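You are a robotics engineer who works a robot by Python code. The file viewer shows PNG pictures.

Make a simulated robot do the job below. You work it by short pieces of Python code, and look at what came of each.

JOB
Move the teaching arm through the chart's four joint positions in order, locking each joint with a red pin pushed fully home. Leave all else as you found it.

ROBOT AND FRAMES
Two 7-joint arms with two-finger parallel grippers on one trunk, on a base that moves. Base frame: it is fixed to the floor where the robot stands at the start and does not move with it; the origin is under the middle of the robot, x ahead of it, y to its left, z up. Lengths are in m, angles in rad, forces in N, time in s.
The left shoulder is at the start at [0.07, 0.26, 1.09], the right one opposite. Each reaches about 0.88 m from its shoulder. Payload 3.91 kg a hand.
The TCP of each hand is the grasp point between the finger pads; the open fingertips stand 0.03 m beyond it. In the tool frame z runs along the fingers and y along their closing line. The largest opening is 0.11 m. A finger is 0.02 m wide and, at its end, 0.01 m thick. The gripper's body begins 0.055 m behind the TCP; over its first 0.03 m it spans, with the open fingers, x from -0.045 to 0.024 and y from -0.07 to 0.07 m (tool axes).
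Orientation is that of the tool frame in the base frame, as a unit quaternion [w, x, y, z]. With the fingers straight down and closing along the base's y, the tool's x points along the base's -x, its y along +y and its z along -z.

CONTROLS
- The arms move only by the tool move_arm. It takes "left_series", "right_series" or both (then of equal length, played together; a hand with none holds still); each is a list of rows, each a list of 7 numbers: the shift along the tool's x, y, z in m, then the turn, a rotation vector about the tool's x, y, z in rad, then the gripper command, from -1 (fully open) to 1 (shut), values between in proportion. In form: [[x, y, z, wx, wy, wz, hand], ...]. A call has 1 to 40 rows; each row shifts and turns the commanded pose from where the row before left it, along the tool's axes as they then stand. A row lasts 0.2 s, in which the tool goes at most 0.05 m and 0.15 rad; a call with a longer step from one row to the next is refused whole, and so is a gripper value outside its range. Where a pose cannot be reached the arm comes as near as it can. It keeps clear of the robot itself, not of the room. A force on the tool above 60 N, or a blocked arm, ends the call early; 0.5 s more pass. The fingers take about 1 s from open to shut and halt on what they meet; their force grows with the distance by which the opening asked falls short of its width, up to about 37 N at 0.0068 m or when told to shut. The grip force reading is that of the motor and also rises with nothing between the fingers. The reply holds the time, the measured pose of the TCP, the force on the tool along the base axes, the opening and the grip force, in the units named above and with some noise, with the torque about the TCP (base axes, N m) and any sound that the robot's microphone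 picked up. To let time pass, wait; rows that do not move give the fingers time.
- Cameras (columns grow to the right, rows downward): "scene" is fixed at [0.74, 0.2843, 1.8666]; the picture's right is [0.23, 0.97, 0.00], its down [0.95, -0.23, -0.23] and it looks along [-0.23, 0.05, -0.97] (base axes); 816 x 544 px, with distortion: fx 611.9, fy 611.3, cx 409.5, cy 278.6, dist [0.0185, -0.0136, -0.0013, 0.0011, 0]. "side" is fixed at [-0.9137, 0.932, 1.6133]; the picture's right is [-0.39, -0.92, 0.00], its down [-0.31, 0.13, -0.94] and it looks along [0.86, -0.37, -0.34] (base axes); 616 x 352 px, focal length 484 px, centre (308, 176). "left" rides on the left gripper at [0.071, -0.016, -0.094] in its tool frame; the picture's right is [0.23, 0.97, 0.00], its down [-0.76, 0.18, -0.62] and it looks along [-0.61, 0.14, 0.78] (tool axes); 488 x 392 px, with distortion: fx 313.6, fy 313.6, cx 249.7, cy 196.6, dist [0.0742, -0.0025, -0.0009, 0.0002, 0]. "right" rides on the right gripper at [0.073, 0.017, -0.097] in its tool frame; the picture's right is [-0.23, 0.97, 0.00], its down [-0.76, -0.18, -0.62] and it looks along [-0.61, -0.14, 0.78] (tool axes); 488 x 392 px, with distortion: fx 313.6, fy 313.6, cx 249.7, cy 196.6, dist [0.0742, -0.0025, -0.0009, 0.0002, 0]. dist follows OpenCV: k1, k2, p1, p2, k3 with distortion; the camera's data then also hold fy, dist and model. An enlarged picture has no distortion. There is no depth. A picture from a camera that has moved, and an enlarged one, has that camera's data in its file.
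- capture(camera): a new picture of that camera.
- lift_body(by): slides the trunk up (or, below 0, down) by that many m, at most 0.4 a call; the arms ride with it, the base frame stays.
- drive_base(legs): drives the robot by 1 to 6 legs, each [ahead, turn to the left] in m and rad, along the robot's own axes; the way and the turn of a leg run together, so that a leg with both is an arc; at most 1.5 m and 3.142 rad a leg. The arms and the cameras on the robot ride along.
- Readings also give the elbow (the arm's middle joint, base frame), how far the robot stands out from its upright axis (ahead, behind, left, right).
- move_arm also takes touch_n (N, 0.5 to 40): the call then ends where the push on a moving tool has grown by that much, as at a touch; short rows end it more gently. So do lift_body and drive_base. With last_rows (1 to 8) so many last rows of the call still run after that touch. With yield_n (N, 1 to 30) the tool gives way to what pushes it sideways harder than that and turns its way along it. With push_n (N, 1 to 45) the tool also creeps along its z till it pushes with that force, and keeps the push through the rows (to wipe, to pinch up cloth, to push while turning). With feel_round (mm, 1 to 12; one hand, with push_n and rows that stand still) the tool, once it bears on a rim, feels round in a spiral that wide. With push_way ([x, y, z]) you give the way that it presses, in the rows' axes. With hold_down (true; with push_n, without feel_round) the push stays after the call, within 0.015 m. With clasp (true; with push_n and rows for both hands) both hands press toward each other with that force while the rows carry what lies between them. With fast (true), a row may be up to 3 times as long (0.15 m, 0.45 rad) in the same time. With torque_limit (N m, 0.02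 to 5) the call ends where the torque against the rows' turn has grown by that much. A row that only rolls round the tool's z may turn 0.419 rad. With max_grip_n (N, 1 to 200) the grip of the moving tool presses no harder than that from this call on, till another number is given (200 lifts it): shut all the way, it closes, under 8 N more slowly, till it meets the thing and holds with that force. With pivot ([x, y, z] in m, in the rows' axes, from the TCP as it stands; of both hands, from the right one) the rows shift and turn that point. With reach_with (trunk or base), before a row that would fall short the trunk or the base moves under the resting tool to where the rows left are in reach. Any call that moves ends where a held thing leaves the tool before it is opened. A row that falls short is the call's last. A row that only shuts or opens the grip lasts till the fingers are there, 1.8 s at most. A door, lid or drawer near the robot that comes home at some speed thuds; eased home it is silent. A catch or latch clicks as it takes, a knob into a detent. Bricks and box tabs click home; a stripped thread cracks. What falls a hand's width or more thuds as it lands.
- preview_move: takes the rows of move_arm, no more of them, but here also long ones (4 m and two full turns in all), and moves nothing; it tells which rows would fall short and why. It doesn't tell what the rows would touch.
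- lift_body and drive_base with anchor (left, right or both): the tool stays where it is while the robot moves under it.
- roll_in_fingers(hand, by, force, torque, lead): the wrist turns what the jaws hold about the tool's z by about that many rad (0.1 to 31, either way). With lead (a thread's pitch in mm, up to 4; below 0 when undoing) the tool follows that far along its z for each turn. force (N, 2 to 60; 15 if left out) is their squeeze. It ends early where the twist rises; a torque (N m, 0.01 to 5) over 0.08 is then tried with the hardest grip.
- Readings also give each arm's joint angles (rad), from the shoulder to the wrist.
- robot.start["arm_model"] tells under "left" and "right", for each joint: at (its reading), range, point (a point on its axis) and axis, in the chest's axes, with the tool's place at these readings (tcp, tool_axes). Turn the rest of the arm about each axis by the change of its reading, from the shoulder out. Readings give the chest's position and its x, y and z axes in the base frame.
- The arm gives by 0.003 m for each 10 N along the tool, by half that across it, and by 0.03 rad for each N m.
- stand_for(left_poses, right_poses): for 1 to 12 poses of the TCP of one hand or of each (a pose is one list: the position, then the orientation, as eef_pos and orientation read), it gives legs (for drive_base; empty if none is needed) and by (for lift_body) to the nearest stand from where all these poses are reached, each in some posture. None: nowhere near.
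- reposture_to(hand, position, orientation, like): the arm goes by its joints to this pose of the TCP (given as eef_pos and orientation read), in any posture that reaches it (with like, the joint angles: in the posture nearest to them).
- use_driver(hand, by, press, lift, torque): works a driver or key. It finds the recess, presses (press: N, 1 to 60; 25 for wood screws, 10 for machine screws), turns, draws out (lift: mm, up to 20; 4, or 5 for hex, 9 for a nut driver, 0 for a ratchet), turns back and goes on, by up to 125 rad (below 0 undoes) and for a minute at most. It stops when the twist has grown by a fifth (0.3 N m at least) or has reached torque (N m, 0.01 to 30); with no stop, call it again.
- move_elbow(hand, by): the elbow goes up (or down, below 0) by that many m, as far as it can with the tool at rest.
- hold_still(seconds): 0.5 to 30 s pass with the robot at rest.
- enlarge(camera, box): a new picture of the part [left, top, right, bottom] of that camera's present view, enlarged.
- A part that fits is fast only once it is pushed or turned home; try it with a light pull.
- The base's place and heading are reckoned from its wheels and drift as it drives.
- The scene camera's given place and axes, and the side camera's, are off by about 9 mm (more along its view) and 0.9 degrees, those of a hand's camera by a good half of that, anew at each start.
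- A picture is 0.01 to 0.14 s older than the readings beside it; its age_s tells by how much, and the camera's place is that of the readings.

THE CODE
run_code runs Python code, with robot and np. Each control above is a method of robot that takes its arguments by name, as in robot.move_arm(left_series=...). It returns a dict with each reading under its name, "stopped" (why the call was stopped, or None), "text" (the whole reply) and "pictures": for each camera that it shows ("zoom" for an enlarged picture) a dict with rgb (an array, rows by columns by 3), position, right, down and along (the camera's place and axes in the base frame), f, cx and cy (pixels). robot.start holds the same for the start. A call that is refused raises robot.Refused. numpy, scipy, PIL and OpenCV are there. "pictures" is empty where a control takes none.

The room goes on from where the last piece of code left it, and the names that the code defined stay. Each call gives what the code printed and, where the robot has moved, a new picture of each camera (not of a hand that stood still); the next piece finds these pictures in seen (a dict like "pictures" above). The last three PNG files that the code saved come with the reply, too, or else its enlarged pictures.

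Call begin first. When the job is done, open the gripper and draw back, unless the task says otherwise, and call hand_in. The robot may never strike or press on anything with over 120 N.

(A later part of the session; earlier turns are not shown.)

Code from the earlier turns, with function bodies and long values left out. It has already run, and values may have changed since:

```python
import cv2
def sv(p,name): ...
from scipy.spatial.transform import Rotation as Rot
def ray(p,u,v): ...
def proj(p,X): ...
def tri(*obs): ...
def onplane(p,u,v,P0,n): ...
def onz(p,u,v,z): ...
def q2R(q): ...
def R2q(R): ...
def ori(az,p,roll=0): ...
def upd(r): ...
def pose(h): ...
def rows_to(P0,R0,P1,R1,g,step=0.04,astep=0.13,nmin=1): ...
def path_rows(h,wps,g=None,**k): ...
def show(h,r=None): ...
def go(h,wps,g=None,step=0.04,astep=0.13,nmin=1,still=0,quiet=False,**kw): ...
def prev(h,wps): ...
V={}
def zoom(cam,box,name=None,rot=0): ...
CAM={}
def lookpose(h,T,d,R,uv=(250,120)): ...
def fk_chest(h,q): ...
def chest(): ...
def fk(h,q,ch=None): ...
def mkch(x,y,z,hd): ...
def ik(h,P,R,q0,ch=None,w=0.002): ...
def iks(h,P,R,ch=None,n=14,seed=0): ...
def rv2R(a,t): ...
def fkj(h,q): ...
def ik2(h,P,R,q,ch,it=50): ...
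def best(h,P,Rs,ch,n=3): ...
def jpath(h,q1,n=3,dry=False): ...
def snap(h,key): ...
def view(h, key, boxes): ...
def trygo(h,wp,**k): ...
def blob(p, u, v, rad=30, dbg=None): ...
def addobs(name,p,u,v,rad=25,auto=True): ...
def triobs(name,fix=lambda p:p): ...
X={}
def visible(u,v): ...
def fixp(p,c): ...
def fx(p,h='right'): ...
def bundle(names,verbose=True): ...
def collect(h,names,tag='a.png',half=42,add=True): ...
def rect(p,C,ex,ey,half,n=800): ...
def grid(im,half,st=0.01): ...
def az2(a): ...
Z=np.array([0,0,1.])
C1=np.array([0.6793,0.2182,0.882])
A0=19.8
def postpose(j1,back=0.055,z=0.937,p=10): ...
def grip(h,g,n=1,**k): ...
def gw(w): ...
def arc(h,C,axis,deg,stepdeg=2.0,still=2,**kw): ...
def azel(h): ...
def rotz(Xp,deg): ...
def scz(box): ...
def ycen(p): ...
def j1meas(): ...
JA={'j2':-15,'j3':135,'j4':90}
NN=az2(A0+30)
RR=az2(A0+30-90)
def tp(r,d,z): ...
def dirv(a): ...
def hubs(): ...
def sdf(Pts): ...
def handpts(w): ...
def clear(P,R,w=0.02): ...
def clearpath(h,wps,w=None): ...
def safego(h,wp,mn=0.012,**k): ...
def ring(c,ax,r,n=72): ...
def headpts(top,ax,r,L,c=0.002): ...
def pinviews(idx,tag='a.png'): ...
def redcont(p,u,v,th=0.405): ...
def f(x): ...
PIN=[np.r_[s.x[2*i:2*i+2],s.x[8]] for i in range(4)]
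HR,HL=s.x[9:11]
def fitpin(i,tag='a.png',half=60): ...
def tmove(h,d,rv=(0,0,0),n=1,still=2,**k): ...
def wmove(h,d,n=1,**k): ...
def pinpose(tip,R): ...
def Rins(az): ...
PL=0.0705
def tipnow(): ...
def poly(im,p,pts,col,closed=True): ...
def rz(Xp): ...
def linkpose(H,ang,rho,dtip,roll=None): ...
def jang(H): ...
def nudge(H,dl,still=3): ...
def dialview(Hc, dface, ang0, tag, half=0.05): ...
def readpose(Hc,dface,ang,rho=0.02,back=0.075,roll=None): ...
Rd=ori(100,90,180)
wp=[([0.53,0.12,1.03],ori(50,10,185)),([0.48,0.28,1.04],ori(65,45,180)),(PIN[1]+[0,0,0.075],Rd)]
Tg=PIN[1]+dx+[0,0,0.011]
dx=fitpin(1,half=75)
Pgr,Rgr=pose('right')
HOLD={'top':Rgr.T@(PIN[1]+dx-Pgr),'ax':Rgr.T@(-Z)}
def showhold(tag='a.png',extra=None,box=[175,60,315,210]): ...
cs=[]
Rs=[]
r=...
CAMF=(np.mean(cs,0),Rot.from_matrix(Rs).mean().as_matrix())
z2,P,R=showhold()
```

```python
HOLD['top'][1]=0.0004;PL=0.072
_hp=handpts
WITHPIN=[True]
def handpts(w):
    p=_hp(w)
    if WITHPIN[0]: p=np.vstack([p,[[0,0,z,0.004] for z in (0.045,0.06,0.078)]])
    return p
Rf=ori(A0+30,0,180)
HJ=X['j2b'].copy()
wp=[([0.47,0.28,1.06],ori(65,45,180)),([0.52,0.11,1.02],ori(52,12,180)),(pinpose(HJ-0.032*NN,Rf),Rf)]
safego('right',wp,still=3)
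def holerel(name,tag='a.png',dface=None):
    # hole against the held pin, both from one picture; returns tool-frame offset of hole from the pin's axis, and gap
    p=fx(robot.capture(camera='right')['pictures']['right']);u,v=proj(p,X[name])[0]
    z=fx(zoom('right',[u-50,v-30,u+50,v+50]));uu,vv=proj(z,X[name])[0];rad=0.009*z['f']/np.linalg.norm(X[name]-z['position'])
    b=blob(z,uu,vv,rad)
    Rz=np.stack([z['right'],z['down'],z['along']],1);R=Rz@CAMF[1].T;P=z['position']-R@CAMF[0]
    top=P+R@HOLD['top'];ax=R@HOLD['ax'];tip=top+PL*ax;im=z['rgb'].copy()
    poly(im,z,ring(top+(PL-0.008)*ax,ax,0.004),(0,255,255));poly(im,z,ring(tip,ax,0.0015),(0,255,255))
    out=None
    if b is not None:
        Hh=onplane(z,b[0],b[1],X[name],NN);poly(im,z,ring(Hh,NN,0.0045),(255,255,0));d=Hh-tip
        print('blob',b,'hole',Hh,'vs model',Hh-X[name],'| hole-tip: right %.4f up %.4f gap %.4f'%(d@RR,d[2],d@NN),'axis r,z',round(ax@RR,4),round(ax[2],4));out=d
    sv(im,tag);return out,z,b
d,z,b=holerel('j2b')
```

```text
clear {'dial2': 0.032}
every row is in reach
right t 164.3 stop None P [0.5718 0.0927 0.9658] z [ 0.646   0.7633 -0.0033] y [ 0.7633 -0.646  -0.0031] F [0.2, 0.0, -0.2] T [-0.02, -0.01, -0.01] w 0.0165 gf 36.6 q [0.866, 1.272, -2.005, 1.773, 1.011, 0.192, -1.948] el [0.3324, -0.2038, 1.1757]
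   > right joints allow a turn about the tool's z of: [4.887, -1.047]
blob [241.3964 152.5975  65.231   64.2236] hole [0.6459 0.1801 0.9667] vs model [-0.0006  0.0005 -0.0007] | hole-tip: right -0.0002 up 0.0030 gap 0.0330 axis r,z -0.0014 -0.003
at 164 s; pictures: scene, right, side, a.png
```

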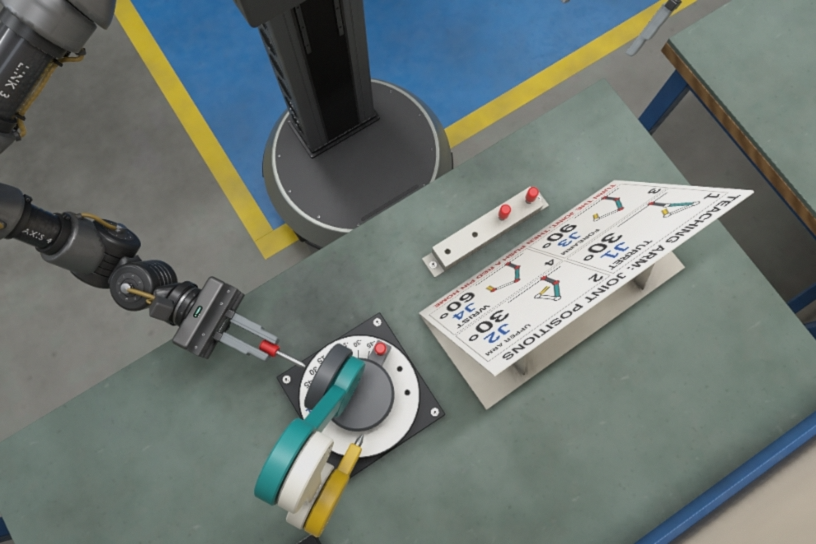

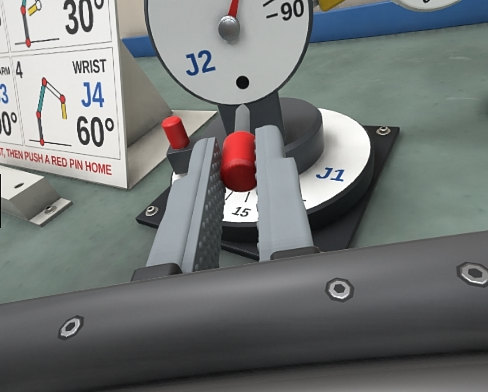

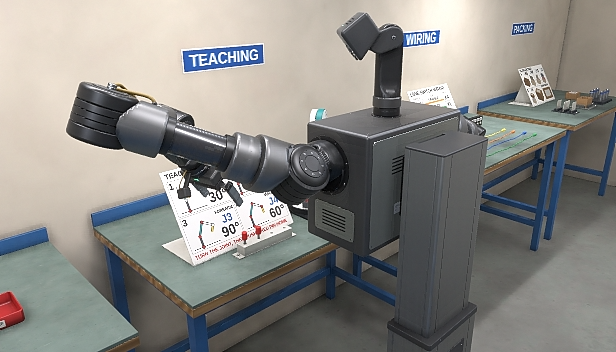

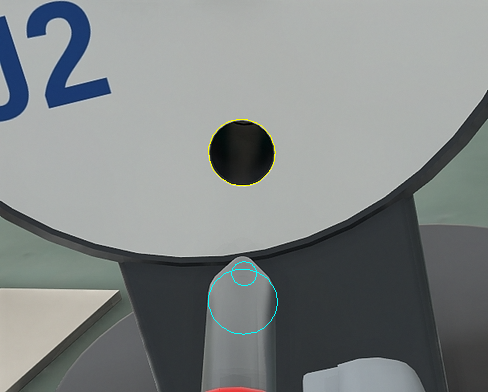

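```python
wmove('right',d-0.015*NN-0.0003*Z,n=3,still=4)
d,z,b=holerel('j2b')
zl=zoom('left',[190,140,272,206],'b.png')
```

```text
right t 165.8 stop None P [0.5832 0.1073 0.9692] z [ 0.6426  0.7662 -0.0065] y [ 0.7662 -0.6426 -0.0061] F [0.3, 0.7, 0.4] T [-0.02, 0.01, 0.01] w 0.0165 gf 37.1 q [0.887, 1.25, -1.988, 1.77, 0.976, 0.164, -1.948] el [0.3433, -0.1975, 1.1751]
   > right joints allow a turn about the tool's z of: [5.061, -1.047]
blob [245.1443 149.7264  68.5319  66.8625] hole [0.6464 0.1797 0.9672] vs model [-0.0001  0.0001 -0.0002] | hole-tip: right 0.0006 up 0.0002 gap 0.0152 axis r,z -0.0019 -0.0031
at 166 s; pictures: scene, right, side, a.png, b.png
```

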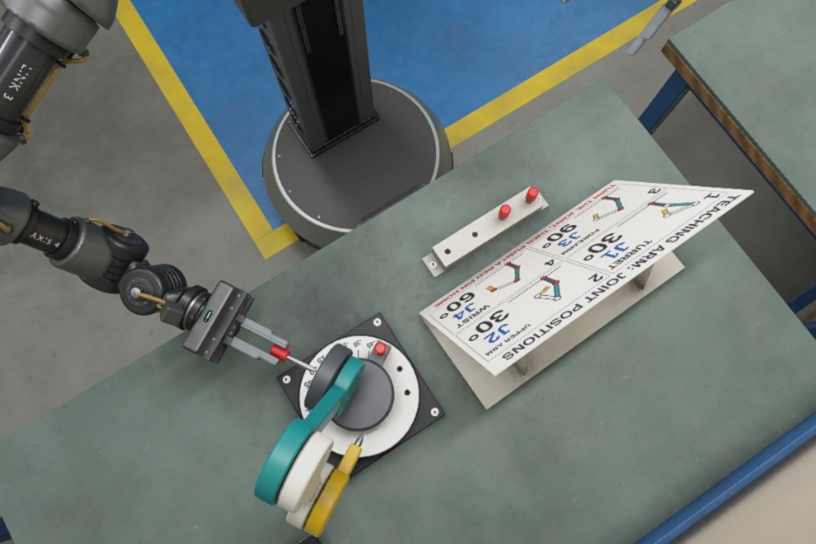

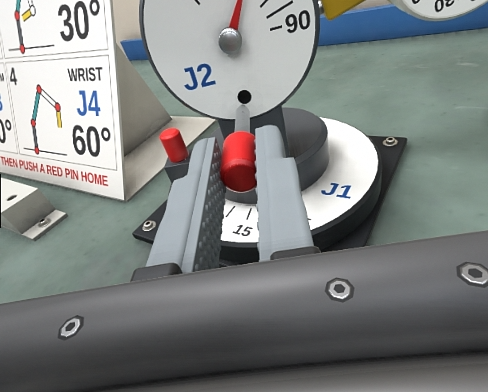

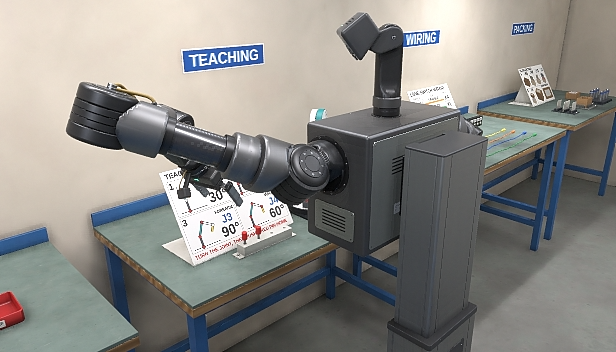

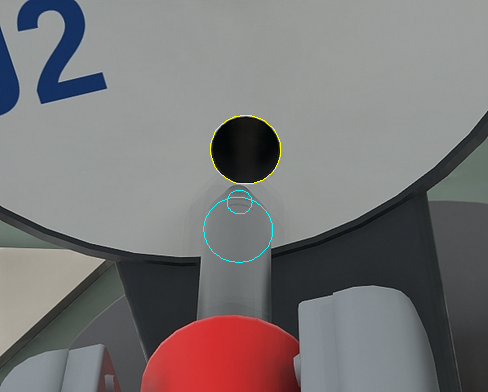

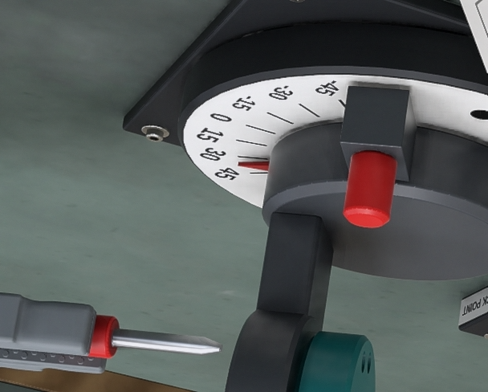

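```python
def depth(name):
    t,a=tipnow();d=t-X[name];return 'depth %.4f right %.4f up %.4f'%(d@NN,d@RR,d[2])
r=wmove('right',0.027*NN+0.0007*RR,n=9,touch_n=6,still=3);print(depth('j2b'))
if not r['stopped']:
    r=wmove('right',0.02*NN,n=10,touch_n=8,still=3);print(depth('j2b'))
zoom('right',[190,80,300,170],'a.png')
```

```text
right t 168.4 stop None P [0.6011 0.1274 0.9683] z [ 0.6464  0.763  -0.0045] y [ 0.7629 -0.6465 -0.0037] F [0.9, -0.2, -0.4] T [0.0, -0.03, -0.06] w 0.0165 gf 37.0 q [0.909, 1.203, -1.962, 1.742, 0.935, 0.129, -1.937] el [0.356, -0.1852, 1.1654]
   > right joints allow a turn about the tool's z of: [5.061, -1.047]
depth 0.0127 right -0.0004 up 0.0004
right t 171.2 stop None P [0.6149 0.143  0.9683] z [ 0.6464  0.763  -0.0045] y [ 0.7629 -0.6465 -0.0037] F [0.4, 0.2, -0.5] T [0.01, -0.02, -0.05] w 0.0165 gf 36.4 q [0.925, 1.168, -1.943, 1.717, 0.908, 0.106, -1.929] el [0.3631, -0.1741, 1.1618]
   > right joints allow a turn about the tool's z of: [5.061, -1.047]
depth 0.0335 right 0.0000 up 0.0004
at 171 s; pictures: scene, right, side, a.png
```

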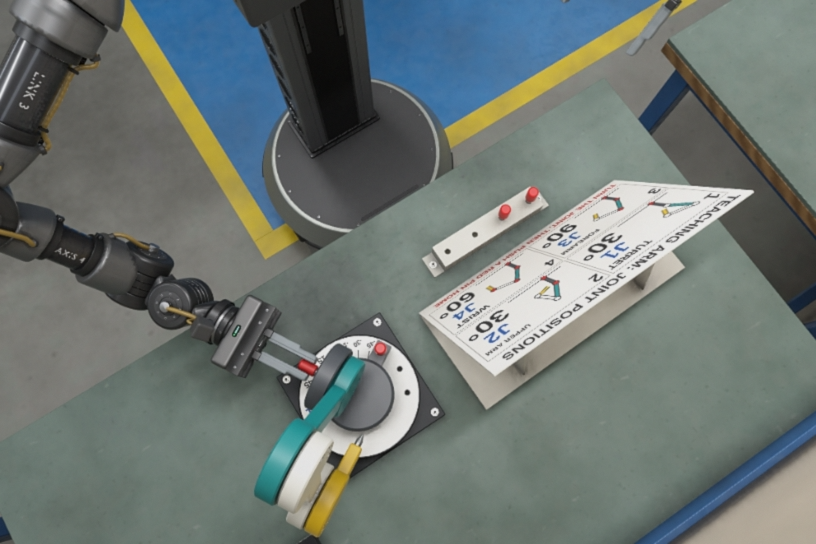

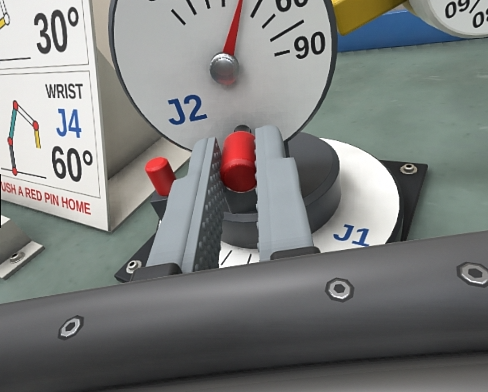

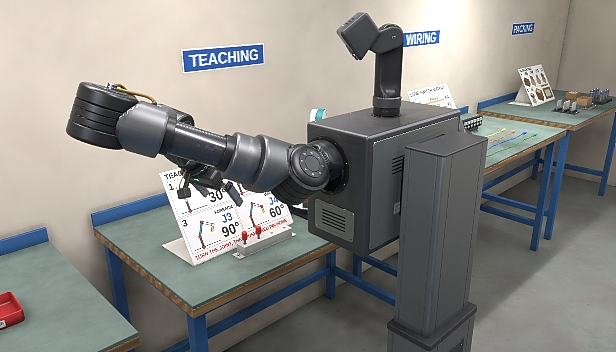

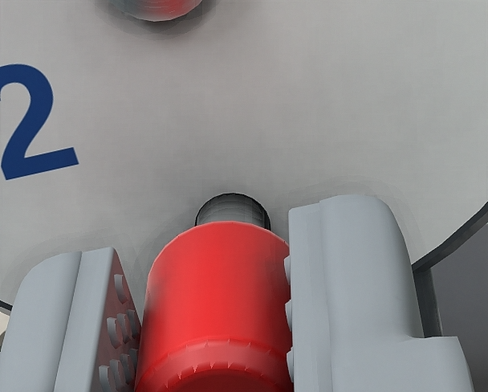

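```python
r=wmove('right',0.017*NN,n=14,touch_n=10,still=3);print(depth('j2b'))
zoom('right',[190,80,300,170],'a.png')
```

```text
right t 174.8 stop None P [0.6246 0.154  0.9686] z [ 0.646   0.7633 -0.0058] y [ 0.7633 -0.646  -0.0043] F [-2.9, -2.8, 0.9] T [0.01, 0.02, -0.04] w 0.0165 gf 37.3 q [0.937, 1.14, -1.927, 1.696, 0.883, 0.091, -1.92] el [0.3675, -0.1674, 1.1606]
   > right joints allow a turn about the tool's z of: [5.061, -1.047]
depth 0.0482 right 0.0003 up 0.0006
at 175 s; pictures: scene, right, side, a.png
```

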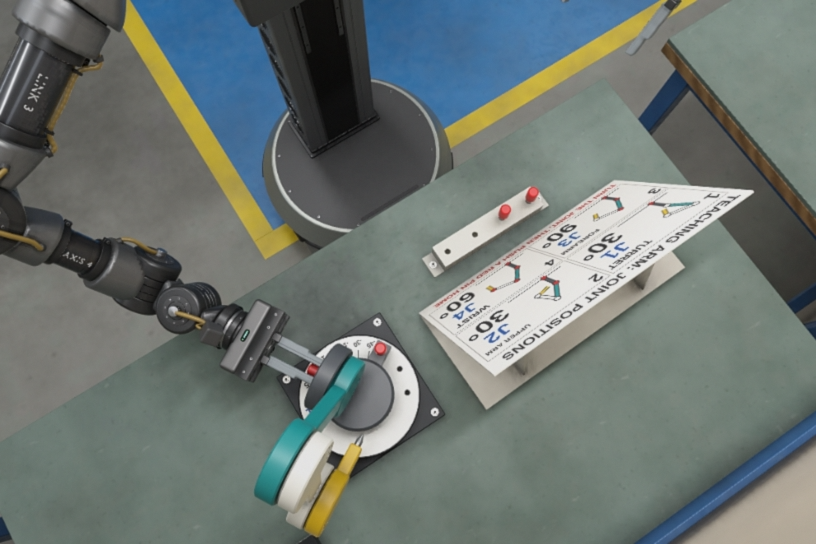

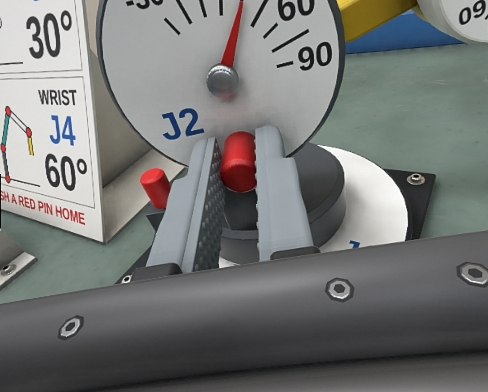

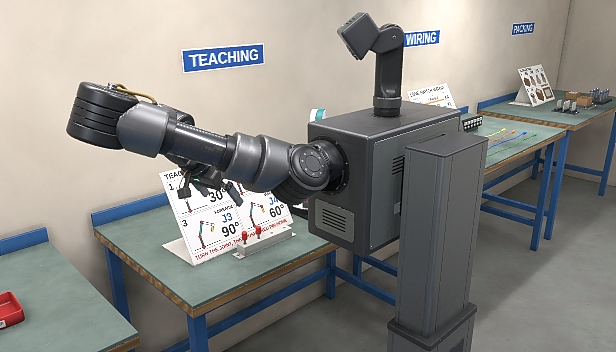

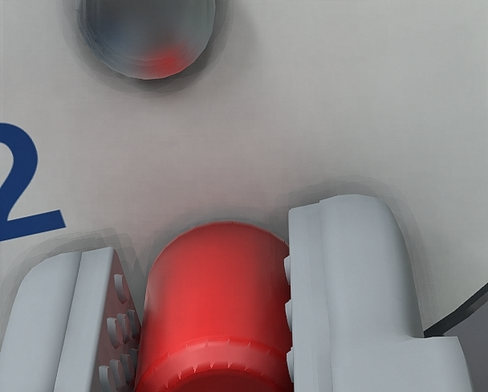

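```python
r=wmove('right',0.004*NN,n=4,touch_n=12,still=3);print(depth('j2b'))
F=-np.array(r['right_force'])@NN;print('push',F)
r=wmove('right',-max(0,(F-4))*0.0004*NN,n=1,still=2);print(depth('j2b'))
grip('right',gw(0.036),n=3)
WITHPIN[0]=False
r=tmove('right',[0,0,-0.06],n=6,touch_n=5,still=2)
s=scz([280,330,400,410]);sv(s,'a.png')
zl=zoom('left',[190,150,272,216],'b.png')
```

```text
right t 176.4 stop None P [0.6246 0.1541 0.9685] z [ 0.646   0.7633 -0.0033] y [ 0.7633 -0.646  -0.0031] F [-8.1, -8.2, 0.0] T [-0.03, 0.04, -0.05] w 0.0165 gf 37.5 q [0.937, 1.138, -1.925, 1.695, 0.881, 0.089, -1.92] el [0.3702, -0.1674, 1.1597]
   > right joints allow a turn about the tool's z of: [5.061, -1.047]
depth 0.0482 right 0.0002 up 0.0007
push 11.491334705368065
right t 177.1 stop None P [0.6246 0.1541 0.9685] z [ 0.644   0.765  -0.0032] y [ 0.765  -0.644  -0.0031] F [-3.4, -5.6, 1.4] T [-0.03, -0.02, -0.02] w 0.0165 gf 37.0 q [0.935, 1.14, -1.925, 1.696, 0.883, 0.089, -1.922] el [0.3702, -0.1674, 1.1597]
   > right joints allow a turn about the tool's z of: [5.061, -1.047]
depth 0.0482 right 0.0000 up 0.0007
right t 179.2 stop None P [0.6246 0.1537 0.9682] z [ 0.6436  0.7654 -0.0045] y [ 0.7654 -0.6436 -0.0037] F [0.6, 0.4, -0.7] T [0.01, -0.01, 0.02] w 0.0356 gf 0.0 q [0.934, 1.141, -1.925, 1.696, 0.885, 0.094, -1.92] el [0.3704, -0.1658, 1.1589]
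   > right joints allow a turn about the tool's z of: [5.061, -1.047]
right t 182.3 stop None P [0.5871 0.1098 0.9692] z [ 0.6445  0.7646 -0.0039] y [ 0.7645 -0.6446 -0.005 ] F [0.7, 0.7, -0.5] T [0.01, 0.01, -0.01] w 0.0356 gf 0.1 q [0.862, 1.248, -1.939, 1.765, 0.951, 0.166, -1.948] el [0.3411, -0.1961, 1.1706]
   > right joints allow a turn about the tool's z of: [4.887, -1.047]
at 182 s; pictures: scene, right, side, a.png, b.png
```

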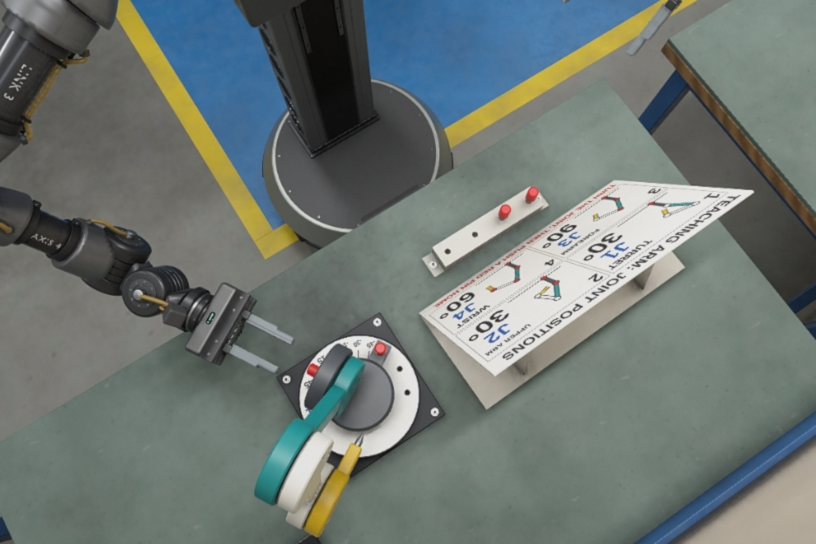

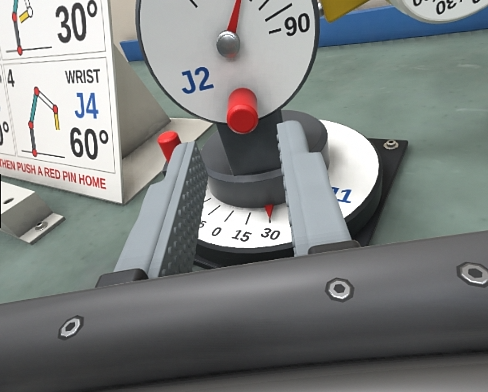

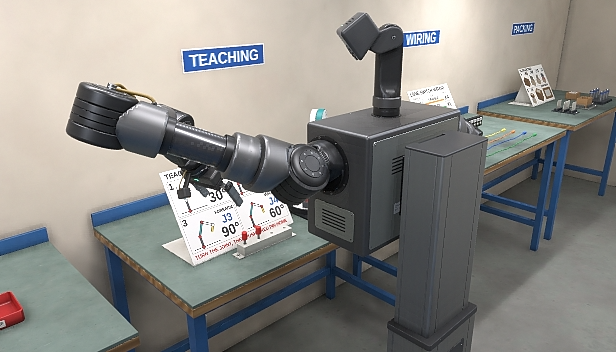

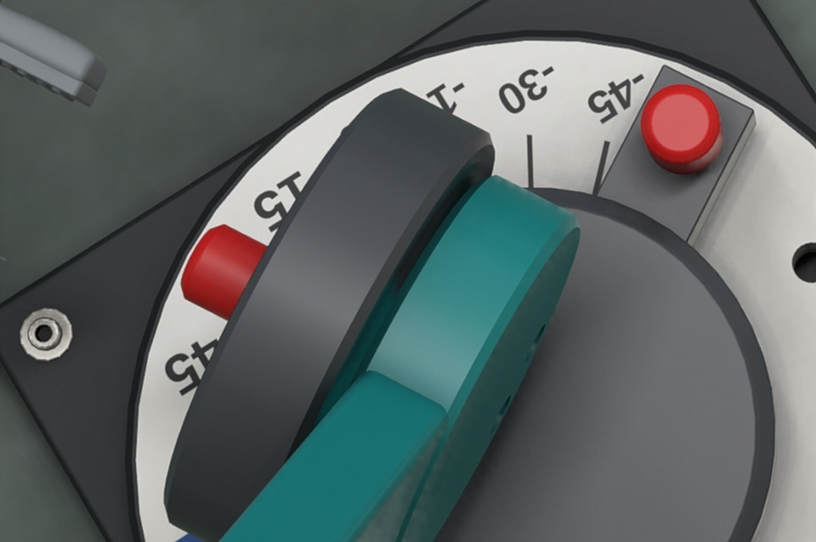

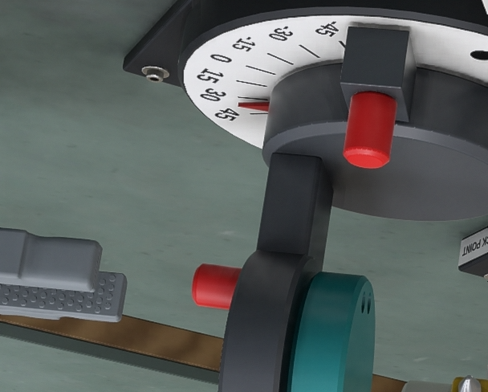

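```python
h2,h3,h4,tip=hubs();print(h3,h4,tip)
P=tp(0.12,-0.15,1.14);R=ori(A0+30,-8,180)
safego('right',[(tp(0.03,-0.17,1.02),Rf),(P,R)],g=-1.0,still=3)
V['f3']=robot.capture(camera='right')['pictures']['right']
sv(grid(rect(fx(V['f3']),tp(0.10,-0.026,1.17),RR,Z,0.07,700),0.07),'a.png')
sv(grid(rect(fx(V['f3']),tp(0.12,-0.001,1.08),RR,Z,0.1,800),0.1),'b.png')
```

```text
[0.1    1.1732] [0.144 1.009] [0.0571 0.9857]
clear {}
every row is in reach
right t 184.4 stop None P [0.6736 0.0263 1.1402] z [0.6361 0.7581 0.1439] y [ 0.7662 -0.6427 -0.0014] F [-0.3, -0.4, -0.3] T [0.02, 0.0, 0.01] w 0.11 gf 0.1 q [1.094, 1.461, -1.702, 1.662, 0.714, 0.372, -1.623] el [0.3097, -0.2334, 1.239]
   > right joints allow a turn about the tool's z of: [4.538, -1.396]
at 184 s; pictures: scene, right, side, a.png, b.png
```

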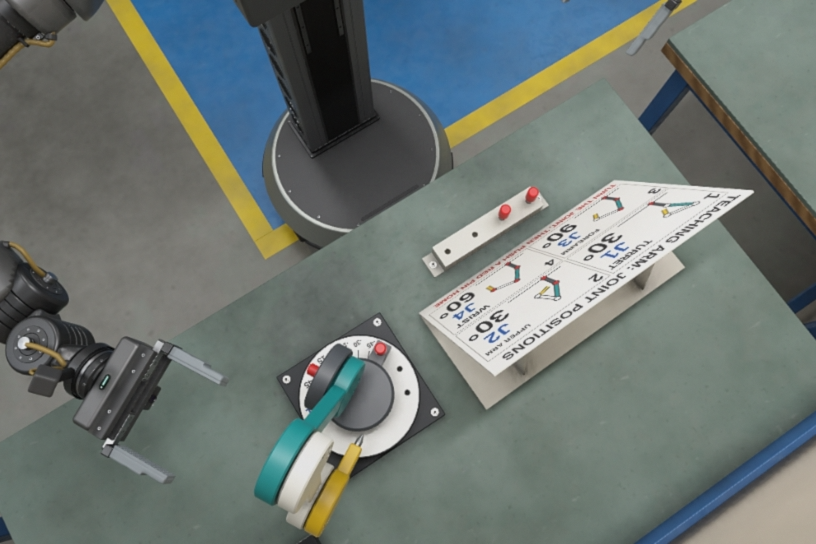

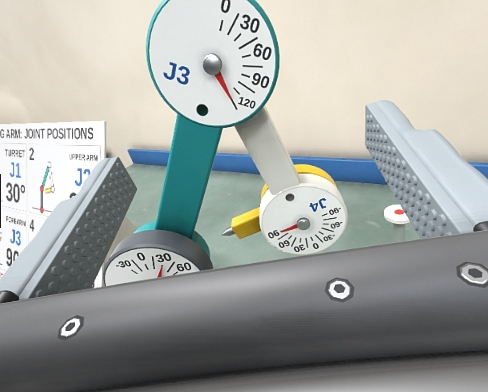

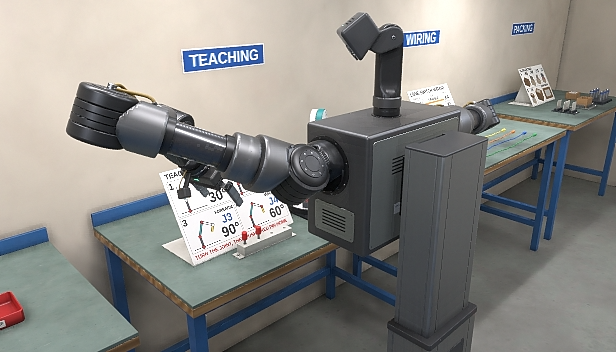

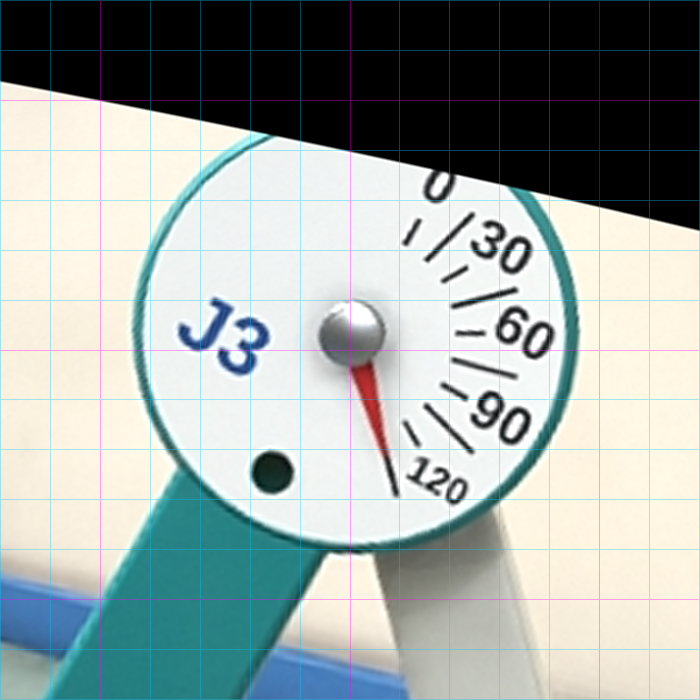

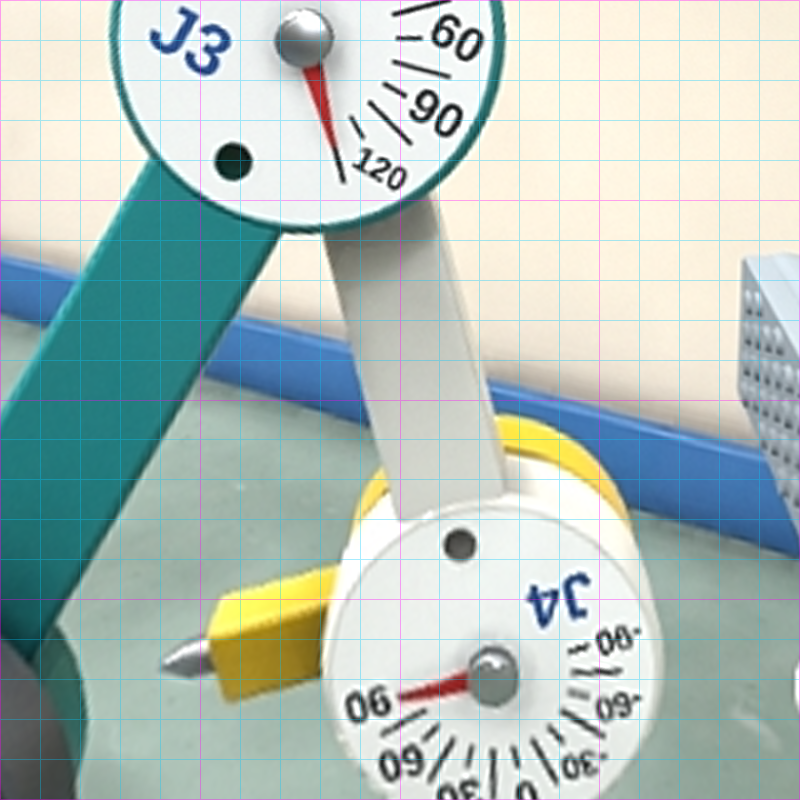

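```python
X['j3b']=tp(0.0843,-0.026,1.1457);o=collect('right',['j3b'],None)
H3=tp(0.1003,0.01,1.1733)
fp=lambda a: linkpose(H3,a,0.098,0.02,roll=a)
Pk,Rk=fp(165)
wp=[(Pk-0.08*NN,Rk)]
r=prev('right',wp+[(Pk,Rk)]+[fp(a) for a in (150,135,120,118)]+[(fp(120)[0]-0.08*NN,fp(120)[1])])
if 'every' in r['text']:
    safego('right',wp,g=gw(0.052),still=2)
    if clearpath('right',[(Pk,Rk)])>0.004: go('right',[(Pk,Rk)],step=0.012,touch_n=5,still=2)
```

```text
j3b [250.2145 202.7007  71.7746  65.9653] pred 246.7 199.2 dia 0.0095
every row is in reach
clear {'dial2': 0.036, 'teal': 0.034}
every row is in reach
right t 185.8 stop None P [0.7187 0.0671 1.0782] z [ 0.6485  0.7612 -0.0019] y [ 0.735  -0.6256  0.2615] F [0.9, 0.0, -0.4] T [0.0, -0.02, -0.03] w 0.0523 gf 0.1 q [1.147, 1.292, -1.777, 1.511, 0.593, 0.318, -1.918] el [0.354, -0.1987, 1.2196]
   > right joints allow a turn about the tool's z of: [5.061, -1.047]
clear {'dial2': 0.027, 'teal': 0.012, 'white': 0.009, 'yellow': 0.024}
right t 189.6 stop None P [0.7672 0.1313 1.0792] z [ 0.6494  0.7604 -0.0012] y [ 0.7344 -0.6268  0.2604] F [-0.1, 0.4, -0.6] T [0.0, -0.01, -0.03] w 0.0523 gf 0.0 q [1.18, 1.115, -1.731, 1.381, 0.513, 0.267, -1.909] el [0.4035, -0.1514, 1.1991]
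   > right joints allow a turn about the tool's z of: [6.109, -1.222]
at 190 s; pictures: scene, right, side, 318_zoom.png
```

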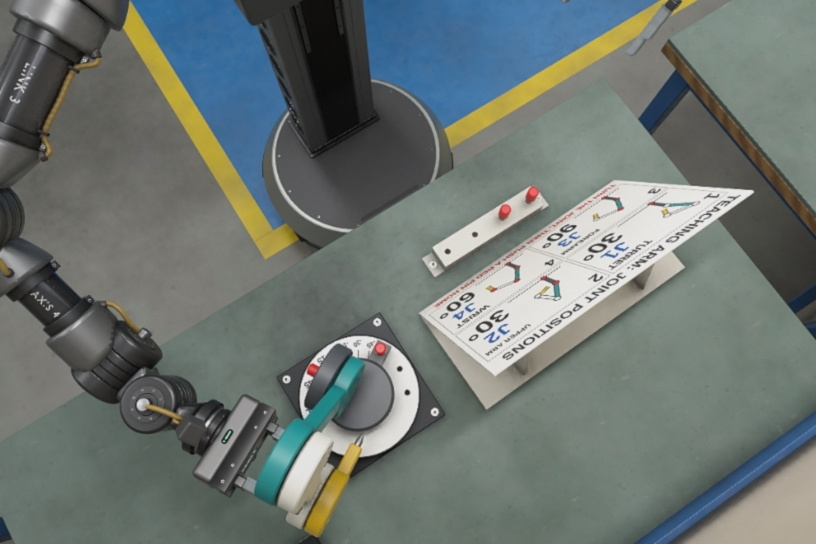

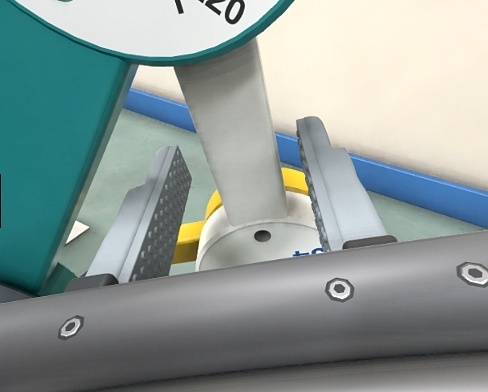

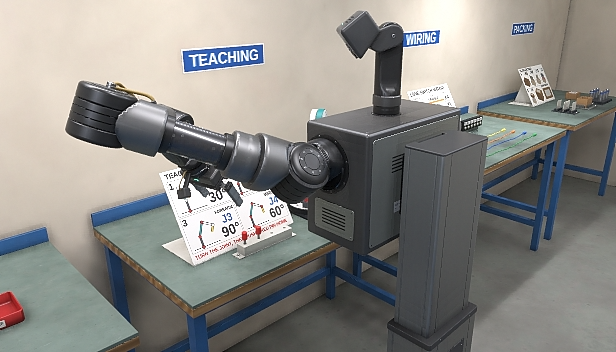

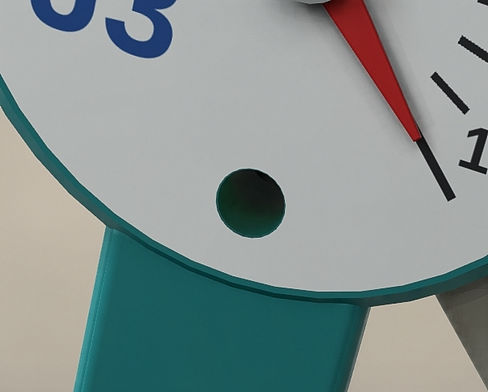

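```python
grip('right',1.0,n=2);s0=jang(H3);print(s0)
for d in (-8,-18):
    r=arc('right',H3,NN,d,touch_n=30);print(jang(H3))
    if r['stopped']: break
else:
    r=arc('right',H3,NN,s0[0]-44.5-jang(H3)[0],stepdeg=1.5,touch_n=30);print(jang(H3))
```

```text
right t 190.6 stop None P [0.7687 0.1284 1.0791] z [ 0.6469  0.7626 -0.0003] y [ 0.7362 -0.6244  0.261 ] F [3.2, -0.2, 0.8] T [0.14, 0.02, -0.13] w 0.0296 gf 37.1 q [1.18, 1.115, -1.728, 1.374, 0.515, 0.274, -1.906] el [0.4035, -0.1514, 1.1991]
   > right joints allow a turn about the tool's z of: [6.109, -1.222]
(164.58, 0.0977, -15.13, -0.0109)
right t 192.0 stop None P [0.7762 0.1206 1.0821] z [0.6483 0.7614 0.0005] y [ 0.7053 -0.6007  0.3763] F [-0.4, 1.9, -0.9] T [0.16, 0.46, -0.17] w 0.0296 gf 36.2 q [1.248, 1.108, -1.815, 1.332, 0.548, 0.29, -1.976] el [0.4086, -0.1483, 1.2062]
   > right joints allow a turn about the tool's z of: [6.283, -1.222]
(158.03, 0.0983, -22.11, -0.012)
right t 194.4 stop None P [0.7981 0.1055 1.0992] z [0.646  0.7633 0.0014] y [ 0.5811 -0.493   0.6475] F [-0.7, 1.3, -0.5] T [0.42, 0.24, -0.02] w 0.0297 gf 36.7 q [1.302, 1.091, -1.854, 1.229, 0.557, 0.361, -2.218] el [0.4123, -0.1457, 1.2116]
   > right joints allow a turn about the tool's z of: [6.283, -1.047]
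(139.53, 0.0974, -40.35, -0.0094)
right t 197.6 stop None P [0.814  0.0907 1.1226] z [0.6456 0.7637 0.0014] y [ 0.3848 -0.3268  0.8632] F [0.0, 0.9, -2.1] T [-0.04, 0.57, 0.03] w 0.0298 gf 37.5 q [1.386, 1.084, -1.915, 1.159, 0.555, 0.408, -2.487] el [0.4223, -0.1392, 1.2277]
   > right joints allow a turn about the tool's z of: [6.283, -0.698]
(120.83, 0.0989, -59.68, -0.0104)
at 198 s; pictures: scene, right, side
```

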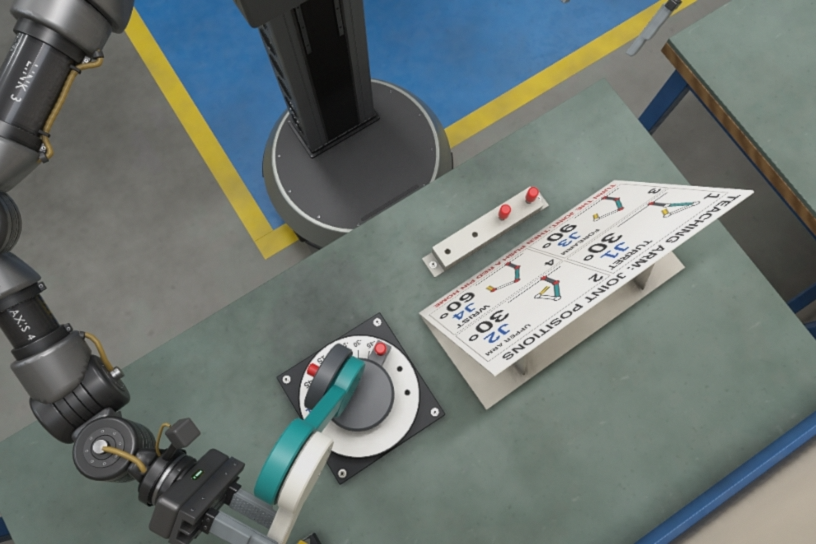

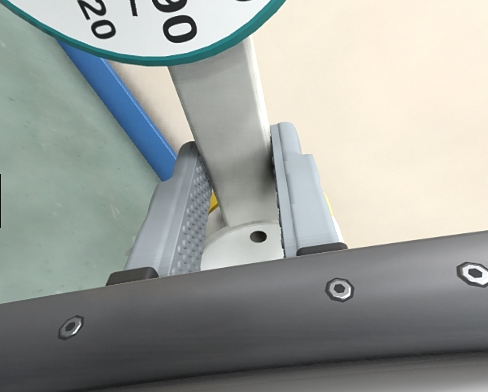

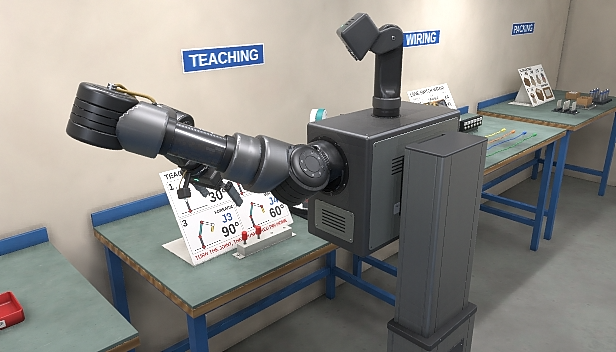

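```python
nudge(H3,-0.7)
grip('right',gw(0.052),n=2);print(jang(H3))
JA['j3']=90
tmove('right',[0,0,-0.10],n=5)
P,R=readpose(H3,-0.026,120,0.0,0.085,roll=120)
if safego('right',[(P,R)],g=-1.0,still=3):
    z=dialview(H3,-0.026,120,'a.png')
    o=collect('right',['j3b'],'b.png')
```

```text
right t 198.7 stop None P [0.8144 0.0898 1.1233] z [0.6465 0.7629 0.0045] y [ 0.3761 -0.3239  0.8681] F [-1.1, -0.7, -1.9] T [0.21, 0.4, -0.02] w 0.0298 gf 36.6 q [1.386, 1.082, -1.915, 1.154, 0.557, 0.41, -2.492] el [0.4217, -0.138, 1.2284]
   > right joints allow a turn about the tool's z of: [6.283, -0.698]
(120.18, 0.0993, -60.24, -0.0109)
right t 199.7 stop None P [0.814  0.0898 1.1251] z [0.6452 0.764  0.0041] y [ 0.3643 -0.3125  0.8773] F [-0.4, -0.1, 0.5] T [-0.01, 0.01, 0.0] w 0.0518 gf 0.0 q [1.389, 1.08, -1.92, 1.152, 0.559, 0.412, -2.51] el [0.4217, -0.138, 1.2284]
   > right joints allow a turn about the tool's z of: [6.283, -0.698]
(119.38, 0.0981, -61.32, -0.0111)
right t 201.4 stop None P [0.7488 0.0136 1.1238] z [0.6446 0.7646 0.0006] y [ 0.3677 -0.3107  0.8765] F [0.1, -0.3, 0.0] T [-0.01, 0.01, -0.02] w 0.0518 gf 0.0 q [1.381, 1.316, -1.937, 1.349, 0.586, 0.469, -2.562] el [0.3566, -0.2015, 1.2376]
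   > right joints allow a turn about the tool's z of: [5.76, -0.524]
clear {}
every row is in reach
right t 202.6 stop None P [0.6765 0.0762 1.1528] z [0.6442 0.7649 0.0034] y [ 0.3813 -0.325   0.8654] F [-0.4, 0.4, 0.4] T [0.04, -0.02, 0.03] w 0.11 gf 0.1 q [1.466, 1.459, -1.918, 1.81, 0.415, 0.204, -2.735] el [0.3145, -0.2319, 1.2562]
   > right joints allow a turn about the tool's z of: [5.76, -0.175]
j3b [237.4784 196.6181  85.7044  80.653 ] pred 248.9 199.1 dia 0.0092
at 203 s; pictures: scene, right, side, a.png, b.png
```

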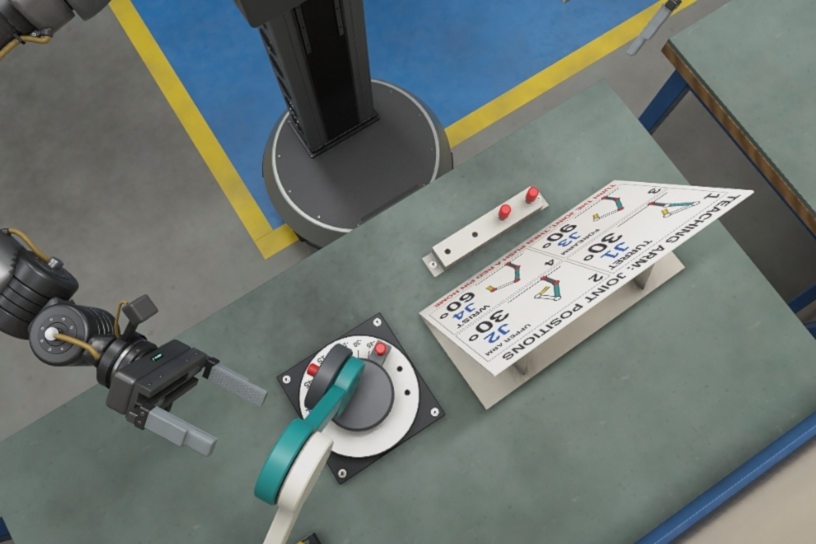

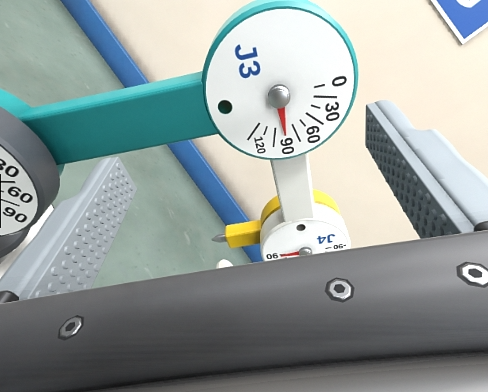

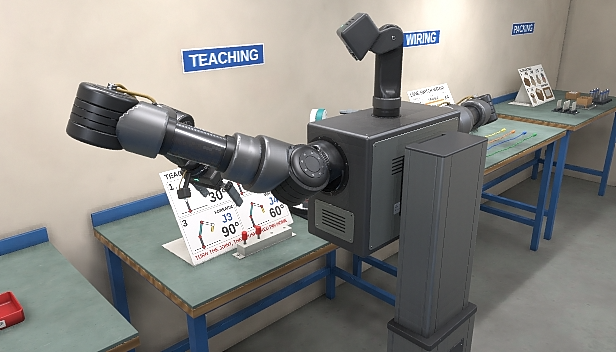

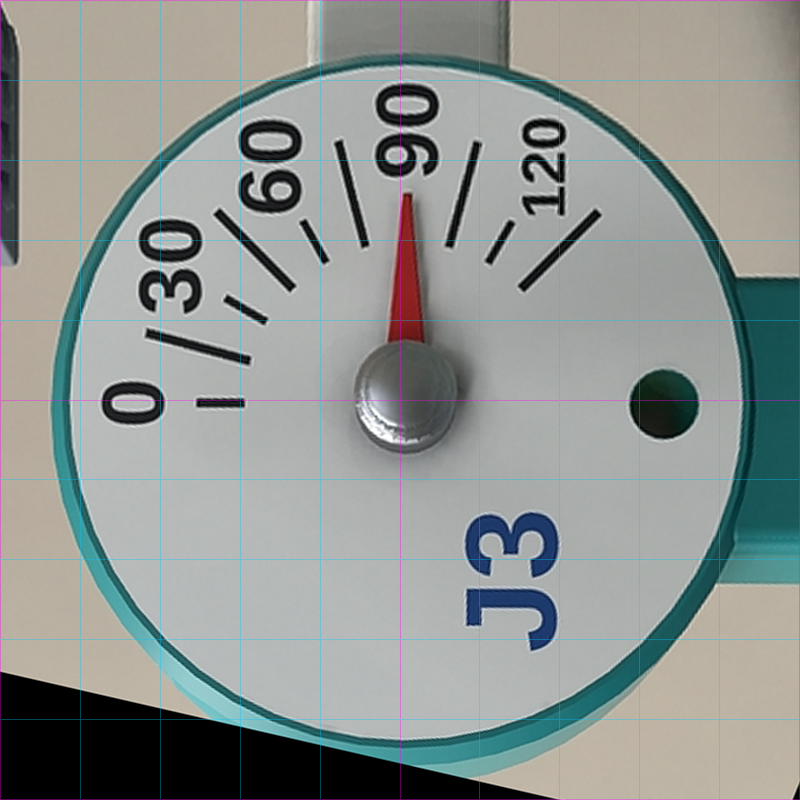

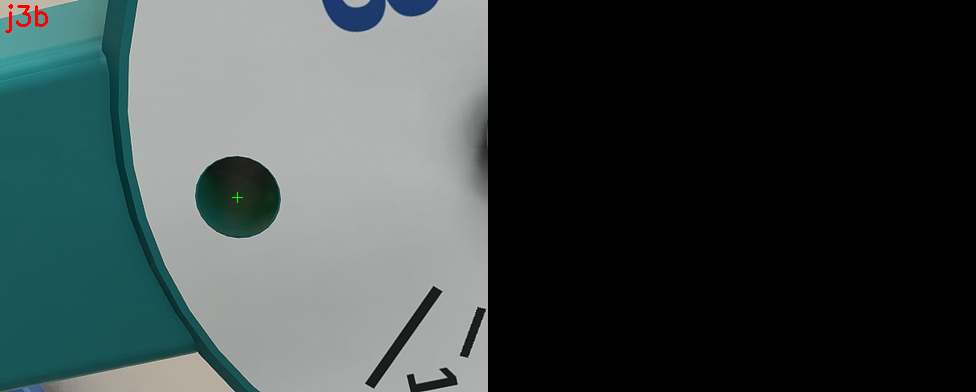

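```python
print(triobs('j3b',fx),X['j3b']);t3=triobs('j3b',fx)[0];print('d',(t3-C1)@NN,rz(t3))
_sdf=sdf
PLACED=[(X['j2b']-0.013*NN,0.017),(np.array([0.621,0.267,0.922]),0.017)]
def sdf(Pts):
    o=_sdf(Pts);Pts=np.atleast_2d(Pts)
    o['pins']=np.min([np.linalg.norm(Pts-c,axis=1)-r for c,r in PLACED],axis=0)
    o['post']=np.hypot(np.maximum(np.linalg.norm((Pts-tp(0.247,0.037,0))[:,:2],axis=1)-0.025,0),np.maximum(Pts[:,2]-0.985,0))
    return o
def fetch_above(i,via):
    wp=via+[([0.48,0.28,1.05],ori(65,45,180)),(PIN[i]+[0,0,0.075],Rd)]
    if not safego('right',wp,g=gw(0.042),still=3): return None
    return fitpin(i)
dx=fetch_above(2,[([0.56,0.06,1.09],ori(50,10,175))])
```

```text
(array([0.7282, 0.146 , 1.1444]), array([0.0002, 0.0002])) [0.7269 0.1439 1.1457]
d -0.02360695265558633 [0.084  1.1444]
clear {'dial2': 0.047, 'chart': 0.045}
every row is in reach
right t 208.2 stop None P [0.4508 0.5162 1.0043] z [-0.0028 -0.0002 -1.    ] y [ 0.9846  0.1748 -0.0028] F [0.7, -0.3, -0.4] T [-0.01, 0.01, 0.06] w 0.0419 gf 0.0 q [1.829, -0.136, -2.028, 1.436, -1.112, 0.321, -1.395] el [0.4419, 0.2937, 1.3596]
   > right joints allow a turn about the tool's z of: [4.538, -1.92]
pin shift [0.0008 0.0029 0.0006] rms mm 0.3709616462931992
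at 208 s; pictures: scene, right, side, a.png
```

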